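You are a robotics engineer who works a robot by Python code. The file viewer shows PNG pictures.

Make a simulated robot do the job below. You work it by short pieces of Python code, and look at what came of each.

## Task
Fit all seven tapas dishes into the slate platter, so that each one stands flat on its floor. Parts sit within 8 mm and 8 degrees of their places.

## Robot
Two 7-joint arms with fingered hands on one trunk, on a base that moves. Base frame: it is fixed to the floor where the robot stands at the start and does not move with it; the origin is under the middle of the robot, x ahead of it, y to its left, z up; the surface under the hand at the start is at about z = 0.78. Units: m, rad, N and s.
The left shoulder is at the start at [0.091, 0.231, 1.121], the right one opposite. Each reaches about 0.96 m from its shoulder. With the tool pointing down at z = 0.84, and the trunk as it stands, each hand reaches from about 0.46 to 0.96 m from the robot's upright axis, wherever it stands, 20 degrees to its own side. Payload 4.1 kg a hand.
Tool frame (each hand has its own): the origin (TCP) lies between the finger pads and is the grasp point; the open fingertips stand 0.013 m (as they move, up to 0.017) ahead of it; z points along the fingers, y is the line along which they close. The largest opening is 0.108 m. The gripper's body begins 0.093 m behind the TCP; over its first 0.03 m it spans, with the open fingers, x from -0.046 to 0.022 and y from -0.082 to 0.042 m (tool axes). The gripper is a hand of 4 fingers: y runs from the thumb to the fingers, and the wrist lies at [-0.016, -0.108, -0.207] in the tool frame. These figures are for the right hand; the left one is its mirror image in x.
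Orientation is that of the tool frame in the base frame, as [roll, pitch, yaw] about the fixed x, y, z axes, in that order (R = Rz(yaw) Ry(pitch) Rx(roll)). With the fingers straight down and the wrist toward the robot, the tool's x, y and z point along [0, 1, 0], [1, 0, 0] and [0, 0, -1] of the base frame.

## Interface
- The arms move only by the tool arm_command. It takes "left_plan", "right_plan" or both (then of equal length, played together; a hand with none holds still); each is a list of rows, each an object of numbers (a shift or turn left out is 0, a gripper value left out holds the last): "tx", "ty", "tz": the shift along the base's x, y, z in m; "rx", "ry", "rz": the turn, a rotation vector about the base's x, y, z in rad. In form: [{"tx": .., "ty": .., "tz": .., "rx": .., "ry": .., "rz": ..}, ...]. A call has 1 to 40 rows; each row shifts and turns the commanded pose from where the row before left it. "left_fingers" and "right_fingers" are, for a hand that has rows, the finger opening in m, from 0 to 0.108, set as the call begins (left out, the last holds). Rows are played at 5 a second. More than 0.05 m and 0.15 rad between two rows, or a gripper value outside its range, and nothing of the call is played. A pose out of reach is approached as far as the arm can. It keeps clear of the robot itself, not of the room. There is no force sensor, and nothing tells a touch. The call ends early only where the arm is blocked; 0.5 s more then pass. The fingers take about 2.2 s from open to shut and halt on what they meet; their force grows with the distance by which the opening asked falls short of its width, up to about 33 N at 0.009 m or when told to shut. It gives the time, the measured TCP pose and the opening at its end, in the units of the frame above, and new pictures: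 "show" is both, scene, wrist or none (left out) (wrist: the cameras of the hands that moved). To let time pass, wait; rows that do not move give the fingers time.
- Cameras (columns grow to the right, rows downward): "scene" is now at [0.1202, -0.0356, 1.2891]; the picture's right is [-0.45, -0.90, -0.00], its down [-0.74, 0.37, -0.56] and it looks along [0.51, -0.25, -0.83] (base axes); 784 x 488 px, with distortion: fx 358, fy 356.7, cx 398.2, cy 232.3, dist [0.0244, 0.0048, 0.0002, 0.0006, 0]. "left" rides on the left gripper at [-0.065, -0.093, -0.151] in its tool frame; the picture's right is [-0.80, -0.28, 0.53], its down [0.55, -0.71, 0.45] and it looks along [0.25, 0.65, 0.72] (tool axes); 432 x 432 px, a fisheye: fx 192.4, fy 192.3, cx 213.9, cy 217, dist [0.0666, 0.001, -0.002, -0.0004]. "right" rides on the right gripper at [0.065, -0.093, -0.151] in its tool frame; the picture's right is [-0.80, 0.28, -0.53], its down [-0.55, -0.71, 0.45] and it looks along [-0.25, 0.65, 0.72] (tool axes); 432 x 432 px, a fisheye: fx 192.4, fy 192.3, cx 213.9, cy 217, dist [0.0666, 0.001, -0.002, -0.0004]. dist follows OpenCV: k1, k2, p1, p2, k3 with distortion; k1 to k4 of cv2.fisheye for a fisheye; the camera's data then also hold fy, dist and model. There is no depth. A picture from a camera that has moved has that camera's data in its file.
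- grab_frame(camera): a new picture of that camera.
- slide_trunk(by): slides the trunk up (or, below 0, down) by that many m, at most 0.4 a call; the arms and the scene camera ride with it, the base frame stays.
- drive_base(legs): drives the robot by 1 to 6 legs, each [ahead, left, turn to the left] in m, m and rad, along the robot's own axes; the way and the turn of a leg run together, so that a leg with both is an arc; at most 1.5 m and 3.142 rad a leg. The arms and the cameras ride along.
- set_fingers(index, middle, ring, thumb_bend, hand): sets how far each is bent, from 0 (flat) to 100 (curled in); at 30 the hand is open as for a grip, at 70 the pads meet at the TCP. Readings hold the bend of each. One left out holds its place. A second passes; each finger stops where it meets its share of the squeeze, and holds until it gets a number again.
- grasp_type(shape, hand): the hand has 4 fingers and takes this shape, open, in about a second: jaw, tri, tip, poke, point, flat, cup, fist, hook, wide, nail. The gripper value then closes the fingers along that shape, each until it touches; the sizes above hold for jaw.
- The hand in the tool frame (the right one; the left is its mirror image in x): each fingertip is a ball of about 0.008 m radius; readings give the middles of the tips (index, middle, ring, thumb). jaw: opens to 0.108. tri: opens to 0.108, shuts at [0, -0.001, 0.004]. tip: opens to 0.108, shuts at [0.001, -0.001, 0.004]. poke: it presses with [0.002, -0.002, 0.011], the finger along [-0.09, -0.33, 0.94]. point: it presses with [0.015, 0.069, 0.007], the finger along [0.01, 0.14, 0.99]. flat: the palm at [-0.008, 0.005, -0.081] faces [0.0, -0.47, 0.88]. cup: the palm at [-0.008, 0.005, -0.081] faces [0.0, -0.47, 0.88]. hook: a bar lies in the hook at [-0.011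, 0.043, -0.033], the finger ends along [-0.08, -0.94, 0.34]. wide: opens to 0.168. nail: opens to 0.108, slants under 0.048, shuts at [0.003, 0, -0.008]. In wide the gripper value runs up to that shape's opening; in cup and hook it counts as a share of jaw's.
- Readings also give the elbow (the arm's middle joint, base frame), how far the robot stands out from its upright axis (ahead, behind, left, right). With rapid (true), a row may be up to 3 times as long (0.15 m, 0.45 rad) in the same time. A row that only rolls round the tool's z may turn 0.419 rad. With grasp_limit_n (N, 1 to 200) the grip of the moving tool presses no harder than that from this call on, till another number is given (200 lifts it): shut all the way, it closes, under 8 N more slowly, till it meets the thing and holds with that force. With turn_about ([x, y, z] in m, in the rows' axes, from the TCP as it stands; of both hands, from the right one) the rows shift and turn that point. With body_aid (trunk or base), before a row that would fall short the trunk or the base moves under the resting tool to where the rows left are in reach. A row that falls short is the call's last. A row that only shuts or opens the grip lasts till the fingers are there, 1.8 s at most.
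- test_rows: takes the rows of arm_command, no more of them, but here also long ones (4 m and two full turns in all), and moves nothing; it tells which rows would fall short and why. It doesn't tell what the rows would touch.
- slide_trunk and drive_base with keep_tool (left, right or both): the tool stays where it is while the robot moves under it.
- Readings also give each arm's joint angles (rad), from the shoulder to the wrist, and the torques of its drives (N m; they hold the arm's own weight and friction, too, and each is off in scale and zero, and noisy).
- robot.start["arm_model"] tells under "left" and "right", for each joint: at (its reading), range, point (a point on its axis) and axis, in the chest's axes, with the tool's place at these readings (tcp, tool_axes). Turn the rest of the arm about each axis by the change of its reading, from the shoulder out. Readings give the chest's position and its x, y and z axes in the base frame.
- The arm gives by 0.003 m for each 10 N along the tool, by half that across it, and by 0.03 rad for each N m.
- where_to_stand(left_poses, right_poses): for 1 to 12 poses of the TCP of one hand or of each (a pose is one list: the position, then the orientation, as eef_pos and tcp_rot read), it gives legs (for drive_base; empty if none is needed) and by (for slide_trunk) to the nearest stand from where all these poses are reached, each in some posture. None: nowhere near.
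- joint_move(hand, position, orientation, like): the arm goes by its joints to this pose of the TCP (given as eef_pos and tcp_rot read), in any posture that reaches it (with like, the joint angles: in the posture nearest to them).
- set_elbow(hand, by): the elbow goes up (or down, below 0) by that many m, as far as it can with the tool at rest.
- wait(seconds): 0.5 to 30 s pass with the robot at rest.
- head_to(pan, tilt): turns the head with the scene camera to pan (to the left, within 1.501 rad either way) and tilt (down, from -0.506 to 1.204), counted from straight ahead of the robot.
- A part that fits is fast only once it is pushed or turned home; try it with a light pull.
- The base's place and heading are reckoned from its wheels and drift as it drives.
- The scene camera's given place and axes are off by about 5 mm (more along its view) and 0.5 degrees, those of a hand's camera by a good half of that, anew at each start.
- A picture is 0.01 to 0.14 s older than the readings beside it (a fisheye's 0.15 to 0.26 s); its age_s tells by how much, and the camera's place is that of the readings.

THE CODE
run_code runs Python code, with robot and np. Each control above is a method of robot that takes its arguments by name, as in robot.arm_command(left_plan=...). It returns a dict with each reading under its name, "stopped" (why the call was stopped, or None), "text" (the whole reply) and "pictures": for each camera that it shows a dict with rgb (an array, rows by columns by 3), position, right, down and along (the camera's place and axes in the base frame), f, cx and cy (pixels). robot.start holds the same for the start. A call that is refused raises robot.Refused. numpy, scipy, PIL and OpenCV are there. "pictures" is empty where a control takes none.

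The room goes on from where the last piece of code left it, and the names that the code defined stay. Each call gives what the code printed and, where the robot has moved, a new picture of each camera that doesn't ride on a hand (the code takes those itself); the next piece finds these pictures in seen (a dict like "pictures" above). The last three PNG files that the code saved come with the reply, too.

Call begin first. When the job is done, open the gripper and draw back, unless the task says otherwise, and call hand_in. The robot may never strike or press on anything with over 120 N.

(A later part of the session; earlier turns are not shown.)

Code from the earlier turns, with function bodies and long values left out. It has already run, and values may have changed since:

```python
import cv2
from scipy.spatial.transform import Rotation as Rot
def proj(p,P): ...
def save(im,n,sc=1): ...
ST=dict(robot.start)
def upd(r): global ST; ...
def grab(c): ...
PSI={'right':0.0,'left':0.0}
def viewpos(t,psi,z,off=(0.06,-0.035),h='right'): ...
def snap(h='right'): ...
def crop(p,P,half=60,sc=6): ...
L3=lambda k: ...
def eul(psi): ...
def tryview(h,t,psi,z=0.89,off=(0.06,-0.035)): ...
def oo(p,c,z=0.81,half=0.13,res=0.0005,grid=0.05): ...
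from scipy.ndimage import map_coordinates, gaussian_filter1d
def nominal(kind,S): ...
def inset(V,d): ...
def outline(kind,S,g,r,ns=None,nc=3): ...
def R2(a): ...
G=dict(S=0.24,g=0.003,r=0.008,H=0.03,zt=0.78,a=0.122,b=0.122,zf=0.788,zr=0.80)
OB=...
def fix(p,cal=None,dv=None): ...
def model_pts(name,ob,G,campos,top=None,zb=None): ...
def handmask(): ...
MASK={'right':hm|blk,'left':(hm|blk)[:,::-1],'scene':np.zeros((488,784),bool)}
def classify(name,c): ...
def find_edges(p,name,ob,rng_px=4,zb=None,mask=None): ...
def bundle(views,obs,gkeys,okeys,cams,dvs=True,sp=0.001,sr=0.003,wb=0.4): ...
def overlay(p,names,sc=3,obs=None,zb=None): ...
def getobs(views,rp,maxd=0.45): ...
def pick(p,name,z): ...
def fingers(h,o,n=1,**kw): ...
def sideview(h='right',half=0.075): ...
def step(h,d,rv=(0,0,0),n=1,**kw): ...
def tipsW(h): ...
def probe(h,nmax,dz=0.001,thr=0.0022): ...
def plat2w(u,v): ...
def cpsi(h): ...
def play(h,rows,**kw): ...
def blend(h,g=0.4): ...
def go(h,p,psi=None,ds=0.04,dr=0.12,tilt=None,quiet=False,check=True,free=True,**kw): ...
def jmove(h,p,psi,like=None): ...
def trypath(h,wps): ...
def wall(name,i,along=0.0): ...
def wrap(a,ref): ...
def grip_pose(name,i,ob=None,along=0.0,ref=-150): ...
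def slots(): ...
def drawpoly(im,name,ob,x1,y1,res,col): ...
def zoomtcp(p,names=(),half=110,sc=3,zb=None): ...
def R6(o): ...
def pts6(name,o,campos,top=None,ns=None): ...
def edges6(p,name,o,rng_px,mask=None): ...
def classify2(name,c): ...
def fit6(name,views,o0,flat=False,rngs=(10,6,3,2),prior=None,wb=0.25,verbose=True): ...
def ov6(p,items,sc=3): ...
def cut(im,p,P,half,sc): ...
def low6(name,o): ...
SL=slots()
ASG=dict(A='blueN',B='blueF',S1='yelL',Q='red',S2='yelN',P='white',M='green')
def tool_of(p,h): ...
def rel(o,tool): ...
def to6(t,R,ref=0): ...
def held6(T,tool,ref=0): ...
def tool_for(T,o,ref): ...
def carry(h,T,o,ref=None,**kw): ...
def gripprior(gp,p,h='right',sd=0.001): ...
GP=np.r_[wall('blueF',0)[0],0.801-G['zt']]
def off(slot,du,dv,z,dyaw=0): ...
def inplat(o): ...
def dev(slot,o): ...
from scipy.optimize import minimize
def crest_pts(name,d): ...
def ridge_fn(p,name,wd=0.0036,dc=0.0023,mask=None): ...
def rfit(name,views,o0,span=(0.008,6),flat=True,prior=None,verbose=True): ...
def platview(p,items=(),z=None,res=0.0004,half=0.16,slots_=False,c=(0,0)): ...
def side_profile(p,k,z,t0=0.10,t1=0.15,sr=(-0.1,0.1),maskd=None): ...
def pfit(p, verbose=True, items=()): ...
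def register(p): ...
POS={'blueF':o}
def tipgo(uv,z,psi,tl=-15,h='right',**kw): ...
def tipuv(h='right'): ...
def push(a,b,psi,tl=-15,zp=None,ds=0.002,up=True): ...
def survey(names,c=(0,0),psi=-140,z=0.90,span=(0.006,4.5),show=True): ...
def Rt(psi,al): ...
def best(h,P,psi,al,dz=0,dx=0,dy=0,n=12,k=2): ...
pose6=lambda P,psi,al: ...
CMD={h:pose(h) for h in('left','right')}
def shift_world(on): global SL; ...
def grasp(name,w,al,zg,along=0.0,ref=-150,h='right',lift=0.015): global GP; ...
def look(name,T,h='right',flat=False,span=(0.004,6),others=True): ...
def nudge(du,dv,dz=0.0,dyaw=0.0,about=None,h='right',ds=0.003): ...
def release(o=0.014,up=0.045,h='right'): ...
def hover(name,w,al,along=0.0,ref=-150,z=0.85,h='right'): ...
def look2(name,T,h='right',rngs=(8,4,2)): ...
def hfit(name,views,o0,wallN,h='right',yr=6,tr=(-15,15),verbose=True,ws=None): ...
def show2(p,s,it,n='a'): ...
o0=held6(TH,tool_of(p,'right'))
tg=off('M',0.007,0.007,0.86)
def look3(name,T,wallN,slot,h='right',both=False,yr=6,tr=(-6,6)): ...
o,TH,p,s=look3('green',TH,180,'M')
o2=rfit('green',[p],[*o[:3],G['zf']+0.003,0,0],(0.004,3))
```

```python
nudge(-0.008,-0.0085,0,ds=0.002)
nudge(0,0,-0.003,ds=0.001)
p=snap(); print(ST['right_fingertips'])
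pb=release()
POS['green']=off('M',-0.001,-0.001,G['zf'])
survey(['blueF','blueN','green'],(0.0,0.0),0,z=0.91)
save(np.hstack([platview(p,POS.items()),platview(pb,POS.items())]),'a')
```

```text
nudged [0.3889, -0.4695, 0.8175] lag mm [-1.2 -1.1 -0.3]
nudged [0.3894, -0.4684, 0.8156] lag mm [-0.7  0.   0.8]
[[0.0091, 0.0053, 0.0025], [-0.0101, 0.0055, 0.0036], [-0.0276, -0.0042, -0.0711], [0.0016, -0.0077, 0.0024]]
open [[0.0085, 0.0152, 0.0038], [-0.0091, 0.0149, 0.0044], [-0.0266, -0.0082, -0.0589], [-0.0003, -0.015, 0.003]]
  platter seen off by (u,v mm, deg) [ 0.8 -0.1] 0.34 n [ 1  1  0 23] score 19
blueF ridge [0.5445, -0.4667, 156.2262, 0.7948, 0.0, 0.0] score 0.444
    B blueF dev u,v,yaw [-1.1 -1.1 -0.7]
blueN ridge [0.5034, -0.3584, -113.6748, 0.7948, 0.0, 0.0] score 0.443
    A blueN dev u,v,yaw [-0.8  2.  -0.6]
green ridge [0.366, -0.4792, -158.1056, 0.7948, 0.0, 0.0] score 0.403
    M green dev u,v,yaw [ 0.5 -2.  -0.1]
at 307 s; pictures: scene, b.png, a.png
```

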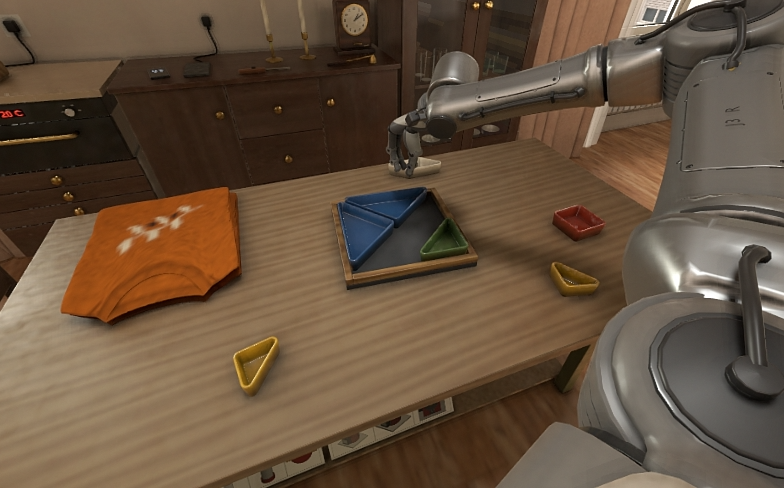

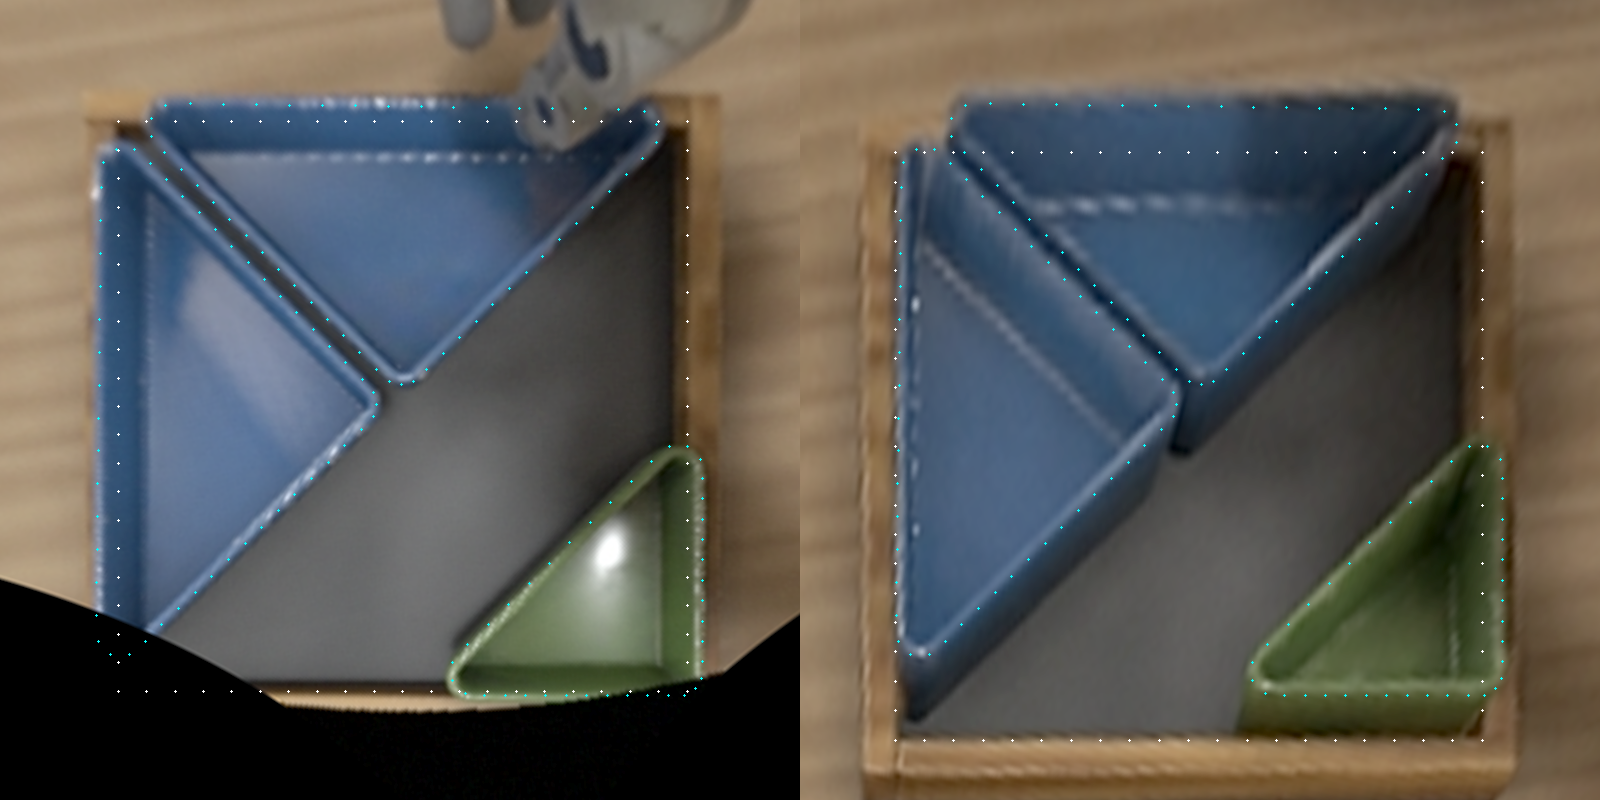

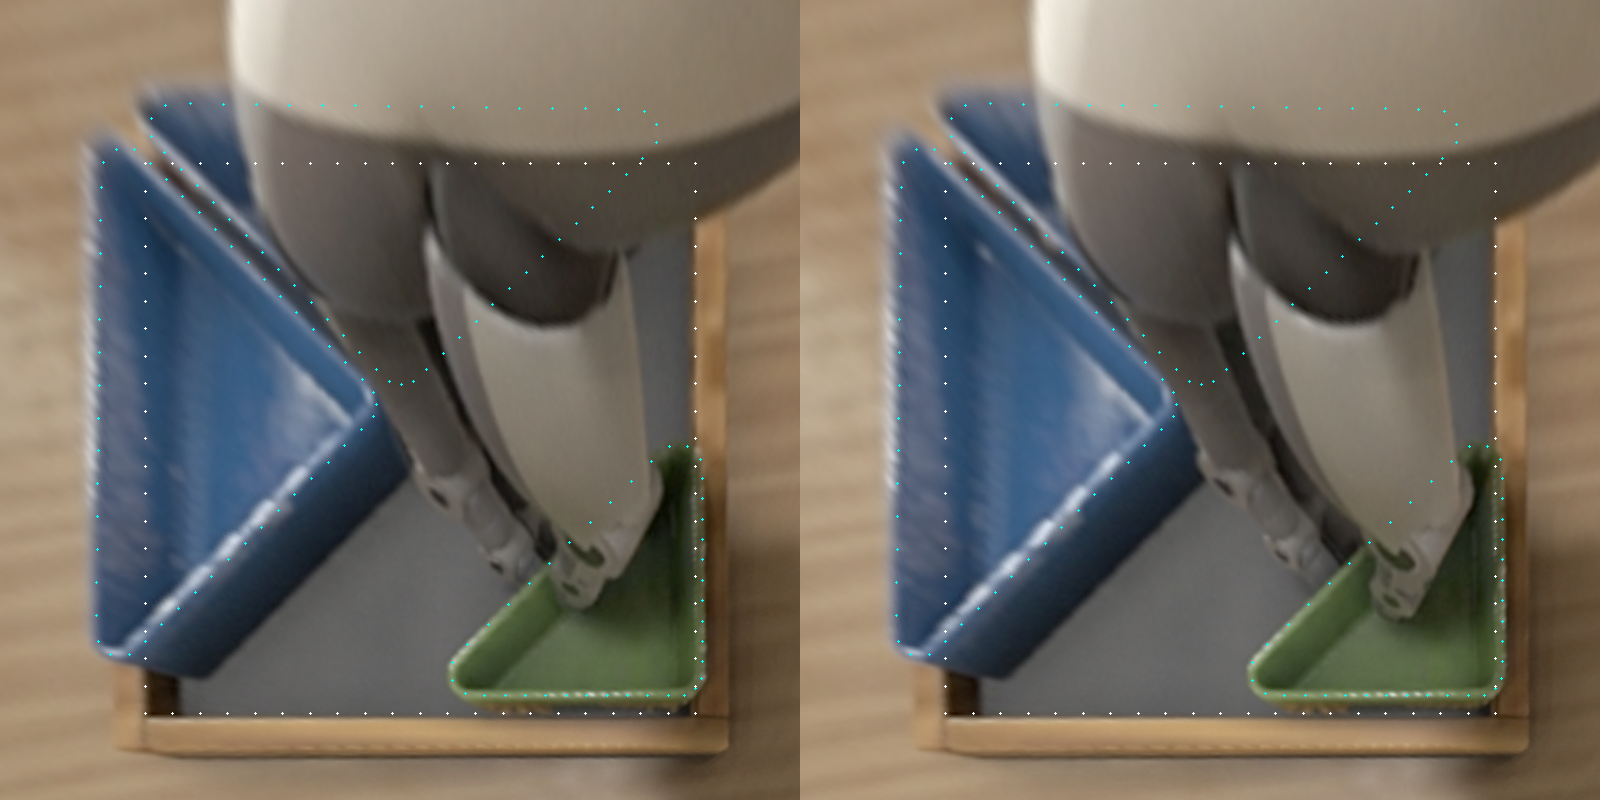

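```python
G['H']=0.0298
fingers('right',0.018)
xy,ps=grip_pose('yelL',2,ref=0,along=0.002); xy2,ps2=grip_pose('yelL',2,SL['S1'],ref=-60,along=0.002); print(xy,ps,xy2,ps2)
trypath('right',[([*xy,0.9],ps),([*xy,0.8],ps),([*xy,0.88],ps),([*xy2,0.88],ps2),([*xy2,0.815],ps2)])
go('right',[*xy,0.9],ps)
upd(robot.head_to(pan=-0.3,tilt=0.75))
p=hover('yelL',2,3,along=0.002,ref=0)
```

```text
[ 0.36622509 -0.06514949] -5.74090284180285 [ 0.41386836 -0.36132284] -68.05415641840823
[5, 6, 7, 11, 12] every row is in reach
right at [0.3664, -0.066, 0.9013] psi -5.3 err mm [-0.2  0.9 -1.3] deg [ 0.2  0.2 -0.4] q [ 1.67  0.89 -1.66  2.48  0.91 -1.52  2.13]
right at [0.3665, -0.0652, 0.8501] psi -5.9 err mm [-0.3  0.1 -0.1] deg [ 0.1 -0.1  0.1] q [ 1.57  0.85 -1.7   2.43  0.84 -1.49  2.13]
yelL fit [0.3447, -0.0664, 50.6563, 0.7815, 0.0, 0.0] n [18] med 0.23 sd [0.8 0.8 1.5]
yelL ridge [0.3405, -0.0618, 39.0457, 0.7815, 0.0, 0.0] score 0.458
  was [ 0.342  -0.0647 39.2591] elbow [0.2856, -0.4025, 1.1611]
at 313 s; pictures: scene, a.png
```

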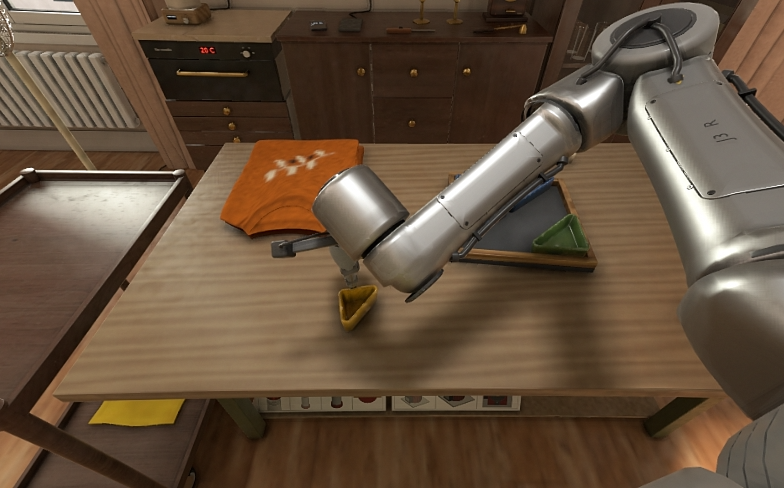

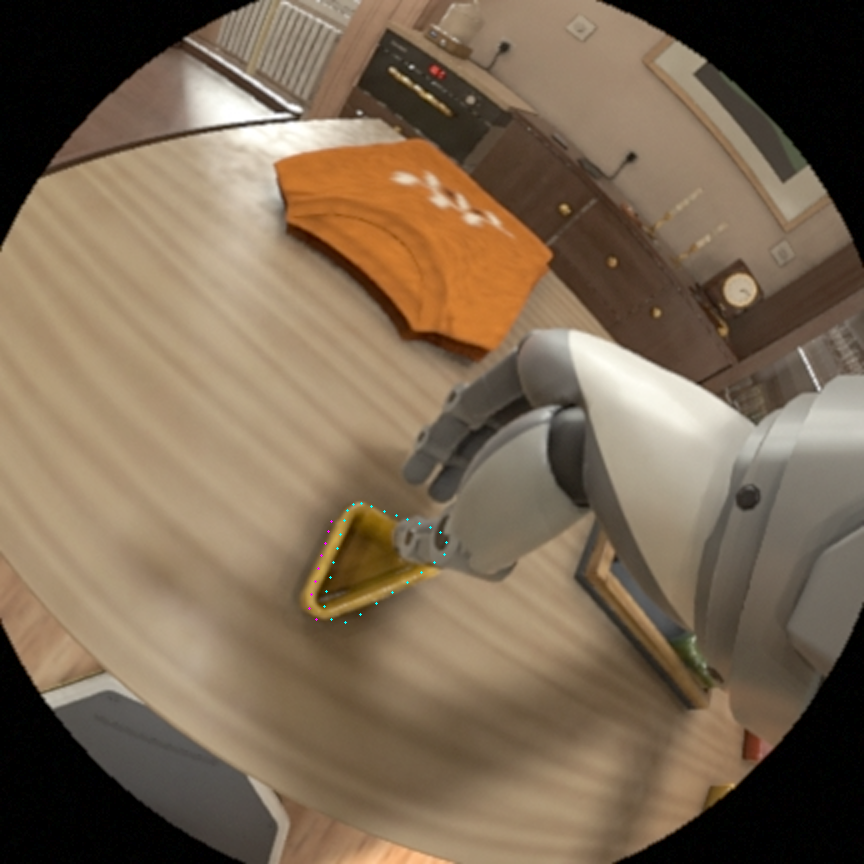

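```python
o=rfit('yelL',[p],[0.341,-0.063,39.2,G['zt'],0,0],(0.004,3)); OB['yelL']=o[:3].copy(); a0=ov6(p,[('yelL',o)],2)
TH=grasp('yelL',2,3,0.8035,along=0.002,ref=0)
p=snap(); s=grab('scene'); o=hfit('yelL',[p],held6(TH,tool_of(p,'right')),-45,yr=8); hfit('yelL',[p,s],held6(TH,tool_of(p,'right')),-45,yr=8); show2(p,s,[('yelL',o)]); save(a0,'b')
```

```text
yelL ridge [0.3408, -0.0618, 39.7086, 0.7815, 0.0, 0.0] score 0.453
right at [0.3648, -0.0611, 0.8252] psi -5.3 err mm [ 0.3 -0.9  0.8] deg [ 0.1 -0.1  0. ] q [ 1.53  0.83 -1.75  2.41  0.77 -1.48  2.15]
right at [0.3656, -0.0618, 0.8037] psi -5.3 err mm [-0.5 -0.2 -0.2] deg [ 0.1 -0.1  0. ] q [ 1.49  0.8  -1.77  2.38  0.71 -1.48  2.15]
[[0.0088, 0.0075, 0.0038], [-0.009, 0.0046, 0.0029], [-0.0274, -0.0069, -0.0681], [0.001, -0.0089, 0.0021]] [0.3653, -0.0617, 0.8038]
yelL held [0.3407, -0.0593, 31.9507, 0.7932, -1.0417, -5.3159] x(yaw,tilt+=far side up,roll,n,t,z) [-7.7 -5.4 -0.1 -2.8  0.5 -1.2] score 0.391 low/high [0.7896 0.7958]
yelL held [0.3405, -0.0592, 32.3045, 0.7934, -0.6242, -3.8922] x(yaw,tilt+=far side up,roll,n,t,z) [-7.3 -3.9  0.1 -2.5  0.5 -1.6] score 0.343 low/high [0.7908 0.7953]
at 320 s; pictures: scene, a.png, b.png
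```

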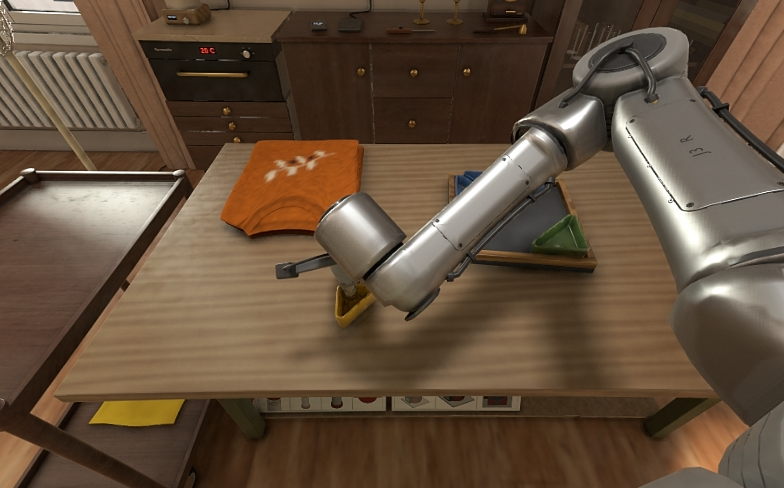

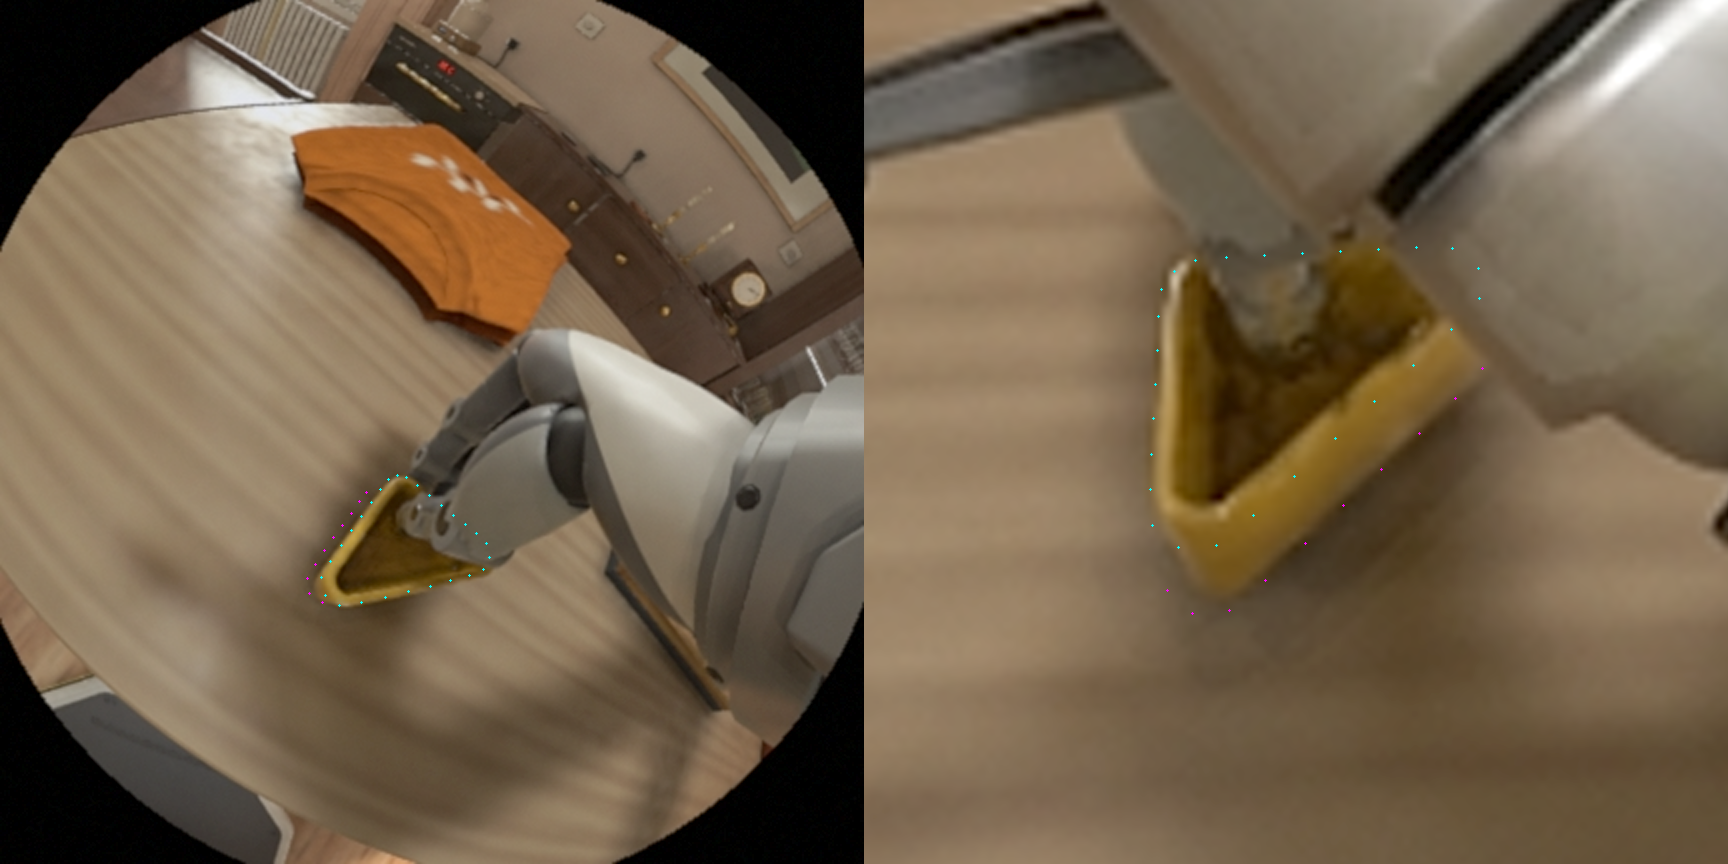

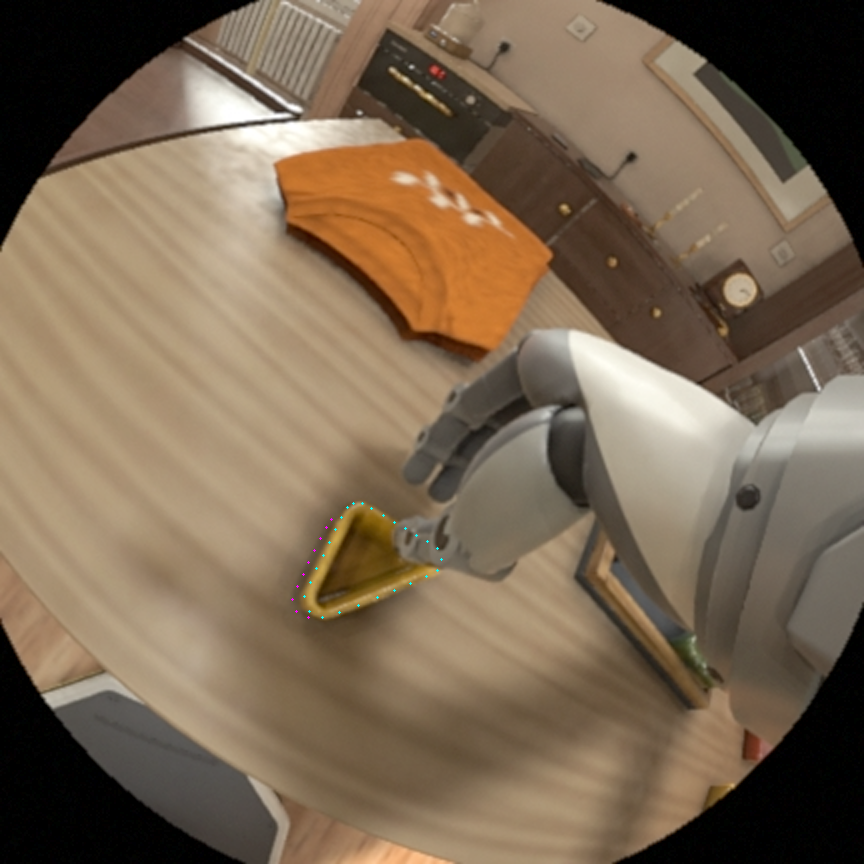

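```python
o=np.array([0.3415,-0.0595,32.2,0.796,0,0]); TH=rel(o,tool_of(p,'right'))
carry('right',TH,[*o[:3],0.855,0,0],ds=0.008)
upd(robot.head_to(pan=-0.62,tilt=0.7))
tg=off('S1',0.005,-0.012,0.855)
carry('right',TH,tg,ds=0.015,dr=0.06)
tg[3]=0.832; carry('right',TH,tg,ds=0.006)
o,TH2,p,s=look3('yelL',TH,-45,'S1',both=False)
hfit('yelL',[p,s],o,-45,yr=2,tr=(-9,9))
```

```text
right at [0.3659, -0.0618, 0.8789] psi -5.4 err mm [-0.3 -1.2 -1.2] deg [-0.1  0.  -0. ] q [ 1.64  0.87 -1.67  2.45  0.92 -1.48  2.12]
right at [0.415, -0.3755, 0.8772] psi -60.6 err mm [-1.3  1.1  0.5] deg [-0.1  0.1 -0. ] q [ 1.52  1.41 -1.71  2.29  1.08 -1.56  2.32]
right at [0.4137, -0.3745, 0.8557] psi -60.5 err mm [ 0.   0.1 -1. ] deg [ 0.1  0.1 -0.1] q [ 1.47  1.39 -1.72  2.28  1.03 -1.54  2.34]
  platter seen off by (u,v mm, deg) [-0.6 -5.3] 0.07 n [ 3 36 23  8] score 26
yelL held [0.3989, -0.352, -19.6637, 0.8309, -4.839, -1.6583] x(yaw,tilt+=far side up,roll,n,t,z) [ 3.2 -5.  -0.6 -4.  -1.6 -0.1] score 0.353 low/high [0.8273 0.8335]
  dev [  1.1 -13.    3.4] pred [  4.6 -12.    0.1] tips [[0.0078, 0.0079, 0.0037], [-0.0103, 0.0061, 0.0028], [-0.027, -0.004, -0.0707], [0.001, -0.0089, 0.0021]]
yelL held [0.3983, -0.3497, -20.5226, 0.832, -1.7497, -0.4795] x(yaw,tilt+=far side up,roll,n,t,z) [-0.9  3.3  0.3 -1.  -0.  -0.1] score 0.301 low/high [0.8307 0.833 ]
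at 330 s; pictures: scene, a.png, b.png
```

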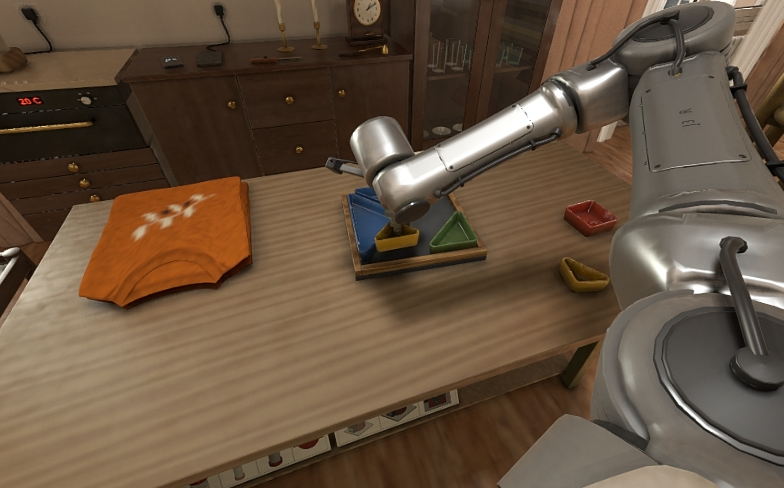

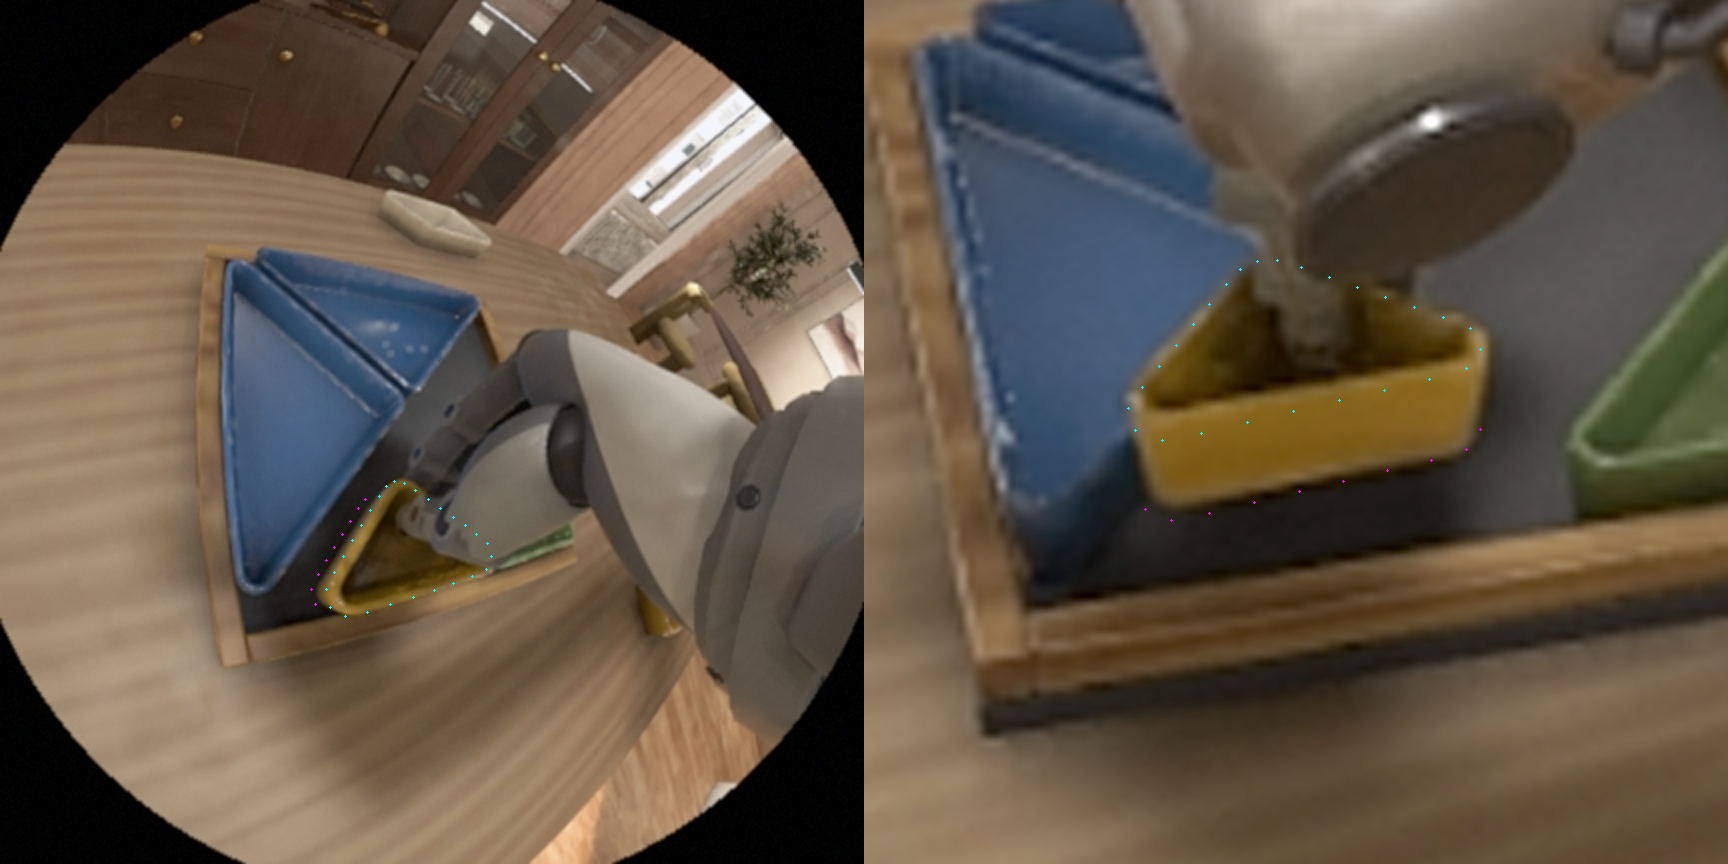

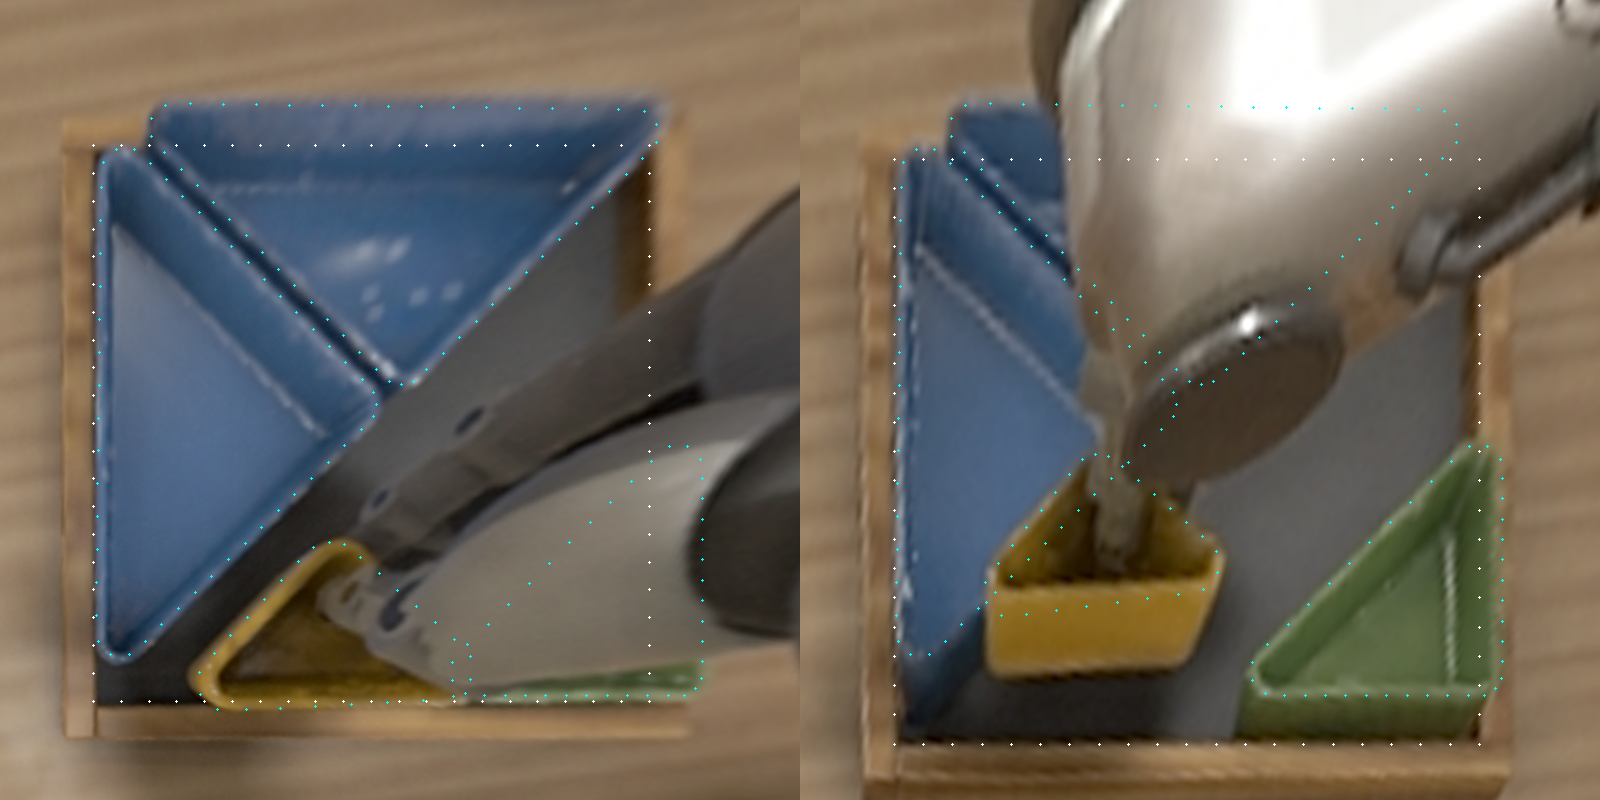

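```python
ridge_old=ridge_fn
def ridge_fn(p,name,mask=None,wt=0.0045):
    q=fix(p); I=np.log(cv2.GaussianBlur(p['rgb'].astype(np.float32),(0,0),0.5)+14); L=np.log(cv2.GaussianBlur(p['rgb'].astype(np.float32),(0,0),0.5).max(2)+12)
    M=MASK[p['cam']] if mask is None else mask; H,W=L.shape; dpx=1.4 if p['cam']!='scene' else 1.0
    Po,N=crest_pts(name,0.0); Pi=Po-wt*N; N3=np.c_[N,0*N[:,0]]; T3=np.c_[-N[:,1],N[:,0],0*N[:,0]]; n=len(Po); cp=q['position']
    def f(o,det=False):
        R=R6(o); t=np.array([o[0],o[1],o[3]]); c=R.T@(cp-t); fac=((c[:2]-Po)*N).sum(1)/c[2]
        zo=np.where(fac>0.0,0.0015,G['H']-0.0015)
        A=np.vstack([np.c_[Po,zo],np.c_[Pi,np.full(n,G['H']-0.0015)]])@R.T+t
        uv=proj(q,np.stack([A,A+np.vstack([T3,T3])@R.T*1e-3,A+np.vstack([N3,N3])@R.T*1e-3]))
        tt=uv[1]-uv[0]; tt/=np.maximum(np.linalg.norm(tt,axis=1),1e-9)[:,None]; nn=np.c_[tt[:,1],-tt[:,0]]; nn*=np.sign(((uv[2]-uv[0])*nn).sum(1))[:,None]
        u=uv[0]; ok=(u[:,0]>2)&(u[:,0]<W-3)&(u[:,1]>2)&(u[:,1]<H-3); ok[ok]&=~M[u[ok,1].astype(int),u[ok,0].astype(int)]
        a=np.clip(u+dpx*nn,0,[W-1,H-1]); b=np.clip(u-dpx*nn,0,[W-1,H-1])
        d=np.array([map_coordinates(I[...,k],[b[:n,1],b[:n,0]],order=1)-map_coordinates(I[...,k],[a[:n,1],a[:n,0]],order=1) for k in range(3)]).T
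        ch=d-d.mean(1,keepdims=True); so=np.tanh((np.maximum(d.mean(1),0.4*np.abs(d.mean(1)))+1.5*np.linalg.norm(ch,axis=1))/0.7)*np.where(fac>0.03,0.5,1)
        si=np.tanh((map_coordinates(L,[a[n:,1],a[n:,0]],order=1)-map_coordinates(L,[b[n:,1],b[n:,0]],order=1))/0.5)*np.where(fac<-0.15,0.5,1)
        r=np.r_[so,si]; k=ok.sum()
        return (r*ok).sum()/max(k,1)*min(1,k/n*1.5)
    return f
o0=held6(TH,tool_of(p,'right'),SL['S1'][2])
o=hfit('yelL',[p],o0,-45,yr=6,tr=(-9,9)); print(dev('S1',o)); o=hfit('yelL',[p,s],o0,-45,yr=6,tr=(-9,9)); print(dev('S1',o)); show2(p,s,[('yelL',o)])
for k in ('blueF','blueN'): print(dev({v:k for k,v in ASG.items()}[k],rfit(k,[p],POS[k],(0.002,1.5))))
```

```text
yelL held [0.3975, -0.3563, -17.1869, 0.8305, -8.1807, 0.8125] x(yaw,tilt+=far side up,roll,n,t,z) [ 5.7 -6.9 -4.4 -1.5 -2.  -0.1] score 0.621 low/high [0.8242 0.8362]
[  1.5 -17.5   5.9]
yelL held [0.3978, -0.3548, -21.2963, 0.8313, -3.502, 1.7619] x(yaw,tilt+=far side up,roll,n,t,z) [ 1.6 -2.4 -3.2 -0.6 -3.3 -0.9] score 0.553 low/high [0.8284 0.8342]
[  1.2 -16.    1.8]
blueF ridge [0.5452, -0.4689, 157.3707, 0.7948, 0.0, 0.0] score 0.375
[ 0.3 -2.8  0.4]
blueN ridge [0.5021, -0.3599, -112.6499, 0.7948, 0.0, 0.0] score 0.405
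[-1.5  0.1  0.4]
at 330 s; pictures: a.png
```

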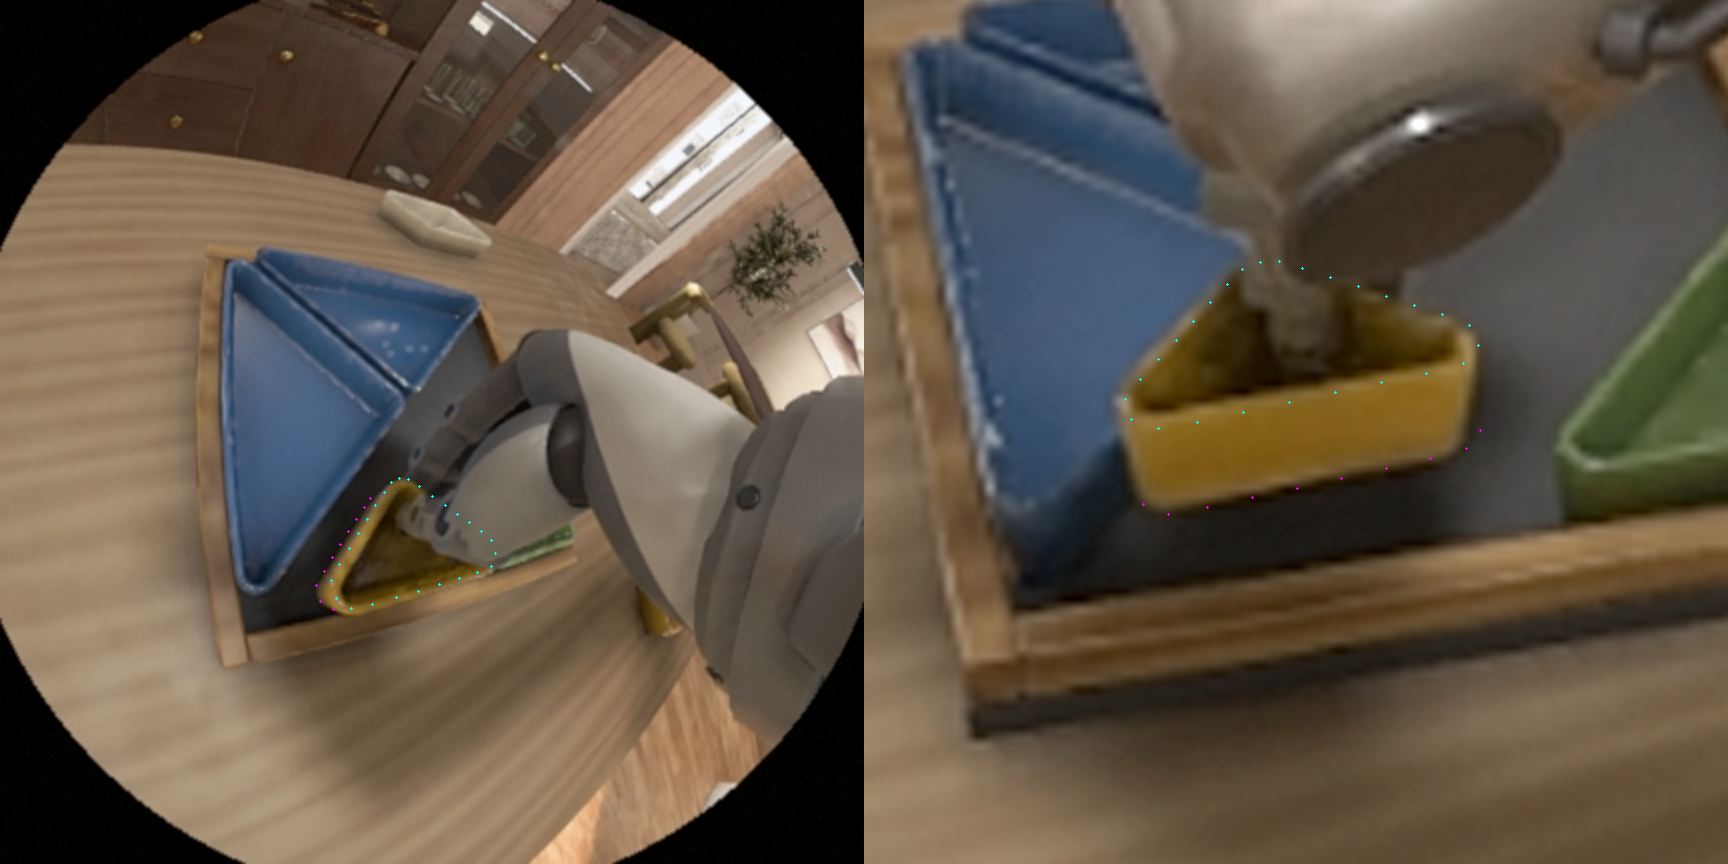

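```python
nudge(0.003,0.002,0,-2,o)
nudge(0,0,0.8183-CMD['right'][0][2],ds=0.005)
p=snap(); s=grab('scene')
o1=off('S1',0.005,-0.012,G['zf']+0.001)
o=rfit('yelL',[p],o1,(0.006,6)); print(dev('S1',o)); 
ridge_new=ridge_fn; ridge_fn=ridge_old; print(dev('S1',rfit('yelL',[p],o1,(0.006,6)))); ridge_fn=ridge_new
it=[('yelL',o)]+list(POS.items()); save(np.hstack([platview(p,it,half=0.1,res=0.00025,c=(-0.05,0.04)),platview(s,it,half=0.1,res=0.00025,c=(-0.05,0.04))]),'b'); print(ST['right_fingertips'])
```

```text
nudged [0.4171, -0.3741, 0.8566] lag mm [0.5 0.2 1.5]
nudged [0.4181, -0.3742, 0.8203] lag mm [1.5 0.1 2. ]
yelL ridge [0.4003, -0.3497, -23.3351, 0.7958, 0.0, 0.0] score 0.677
[  1.5 -10.3  -0.3]
yelL ridge [0.4013, -0.3483, -23.008, 0.7958, 0.0, 0.0] score 0.466
[ 1.9 -8.6  0. ]
[[0.0088, 0.0064, 0.0024], [-0.0106, 0.0042, 0.002], [-0.027, -0.004, -0.0707], [0.0011, -0.0091, 0.0021]]
at 333 s; pictures: scene, b.png
```

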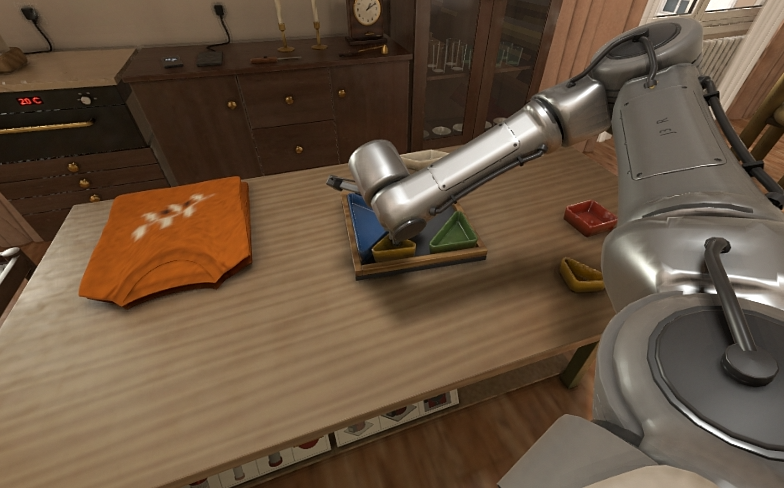

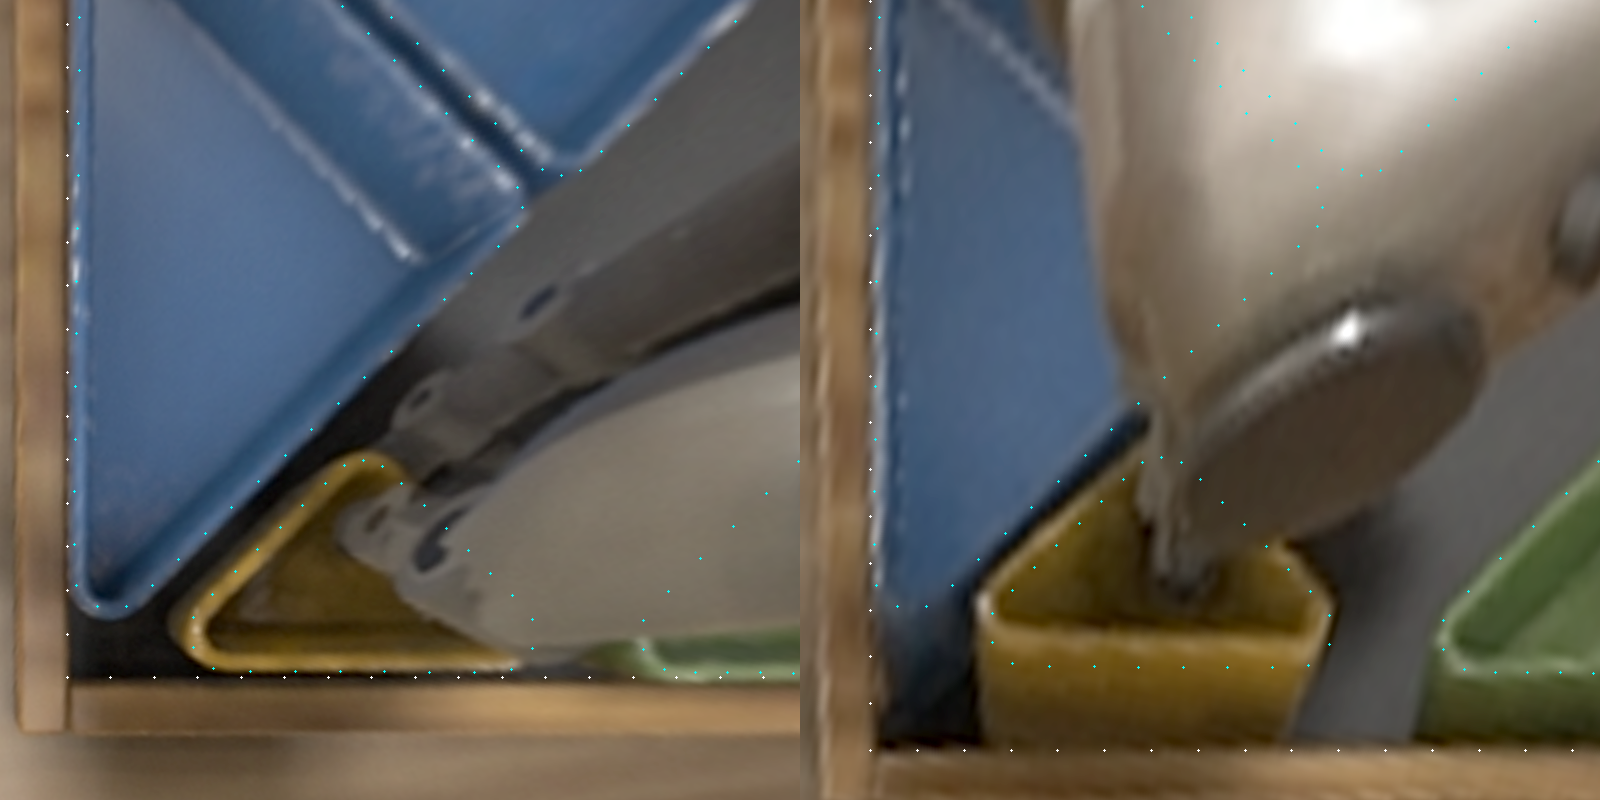

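```python
nudge(-0.003,0.0085,0,ds=0.002)
nudge(0,0,-0.0035,ds=0.001)
p=snap(); print(ST['right_fingertips'])
pb=release(0.012)
POS['yelL']=off('S1',0,0,G['zf'])
def survey(names,c=(0,0),psi=-140,z=0.92,span=(0.006,4.5),off_=(0.05,-0.02),reg=True):
    global ridge_fn
    go('right',viewpos(plat2w(*c),psi,z,off=off_),psi,quiet=True)
    p=snap(); pfit(p); slot={v:k for k,v in ASG.items()}
    for n in names:
        ridge_fn=ridge_old; a=rfit(n,[p],POS[n],span,verbose=False); ridge_fn=ridge_new; b=rfit(n,[p],POS[n],span,verbose=False)
        POS[n]=(a+b)/2; print('   ',slot[n],n,'dev u,v,yaw',dev(slot[n],a),dev(slot[n],b))
    s=grab('scene'); save(np.hstack([platview(p,POS.items()),platview(s,POS.items())]),'b')
    return p
survey(['blueF','blueN','green','yelL'],(0.0,0.0),-60)
save(np.hstack([platview(q_,POS.items(),half=0.1,res=0.00025,c=(-0.05,0.04)) for q_ in (p,pb)]),'a')
```

```text
nudged [0.4168, -0.3658, 0.8189] lag mm [-0.3 -0.5  0.6]
nudged [0.4171, -0.367, 0.8163] lag mm [-0.  -1.7  1.5]
[[0.0068, 0.0063, 0.003], [-0.0094, 0.0035, 0.0027], [-0.027, -0.004, -0.0707], [0.0011, -0.0091, 0.0021]]
open [[0.0088, 0.0124, 0.0037], [-0.0089, 0.014, 0.0034], [-0.0271, -0.0079, -0.0603], [-0.0002, -0.0148, 0.0029]]
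  platter seen off by (u,v mm, deg) [ 0.3 -1.8] 1.13 n [ 3  2 24  9] score 28
    B blueF dev u,v,yaw [ 0.1 -1.4 -0.1] [ 0.3 -1.8  0.1]
    A blueN dev u,v,yaw [-1.1  0.9 -0.2] [-0.7  0.   0.3]
    M green dev u,v,yaw [-0.9 -2.1 -1. ] [-0.8 -3.1 -0.4]
    S1 yelL dev u,v,yaw [-0.1 -3.3 -0.6] [ 0.1 -3.2 -0.4]
at 343 s; pictures: scene, b.png, a.png
```

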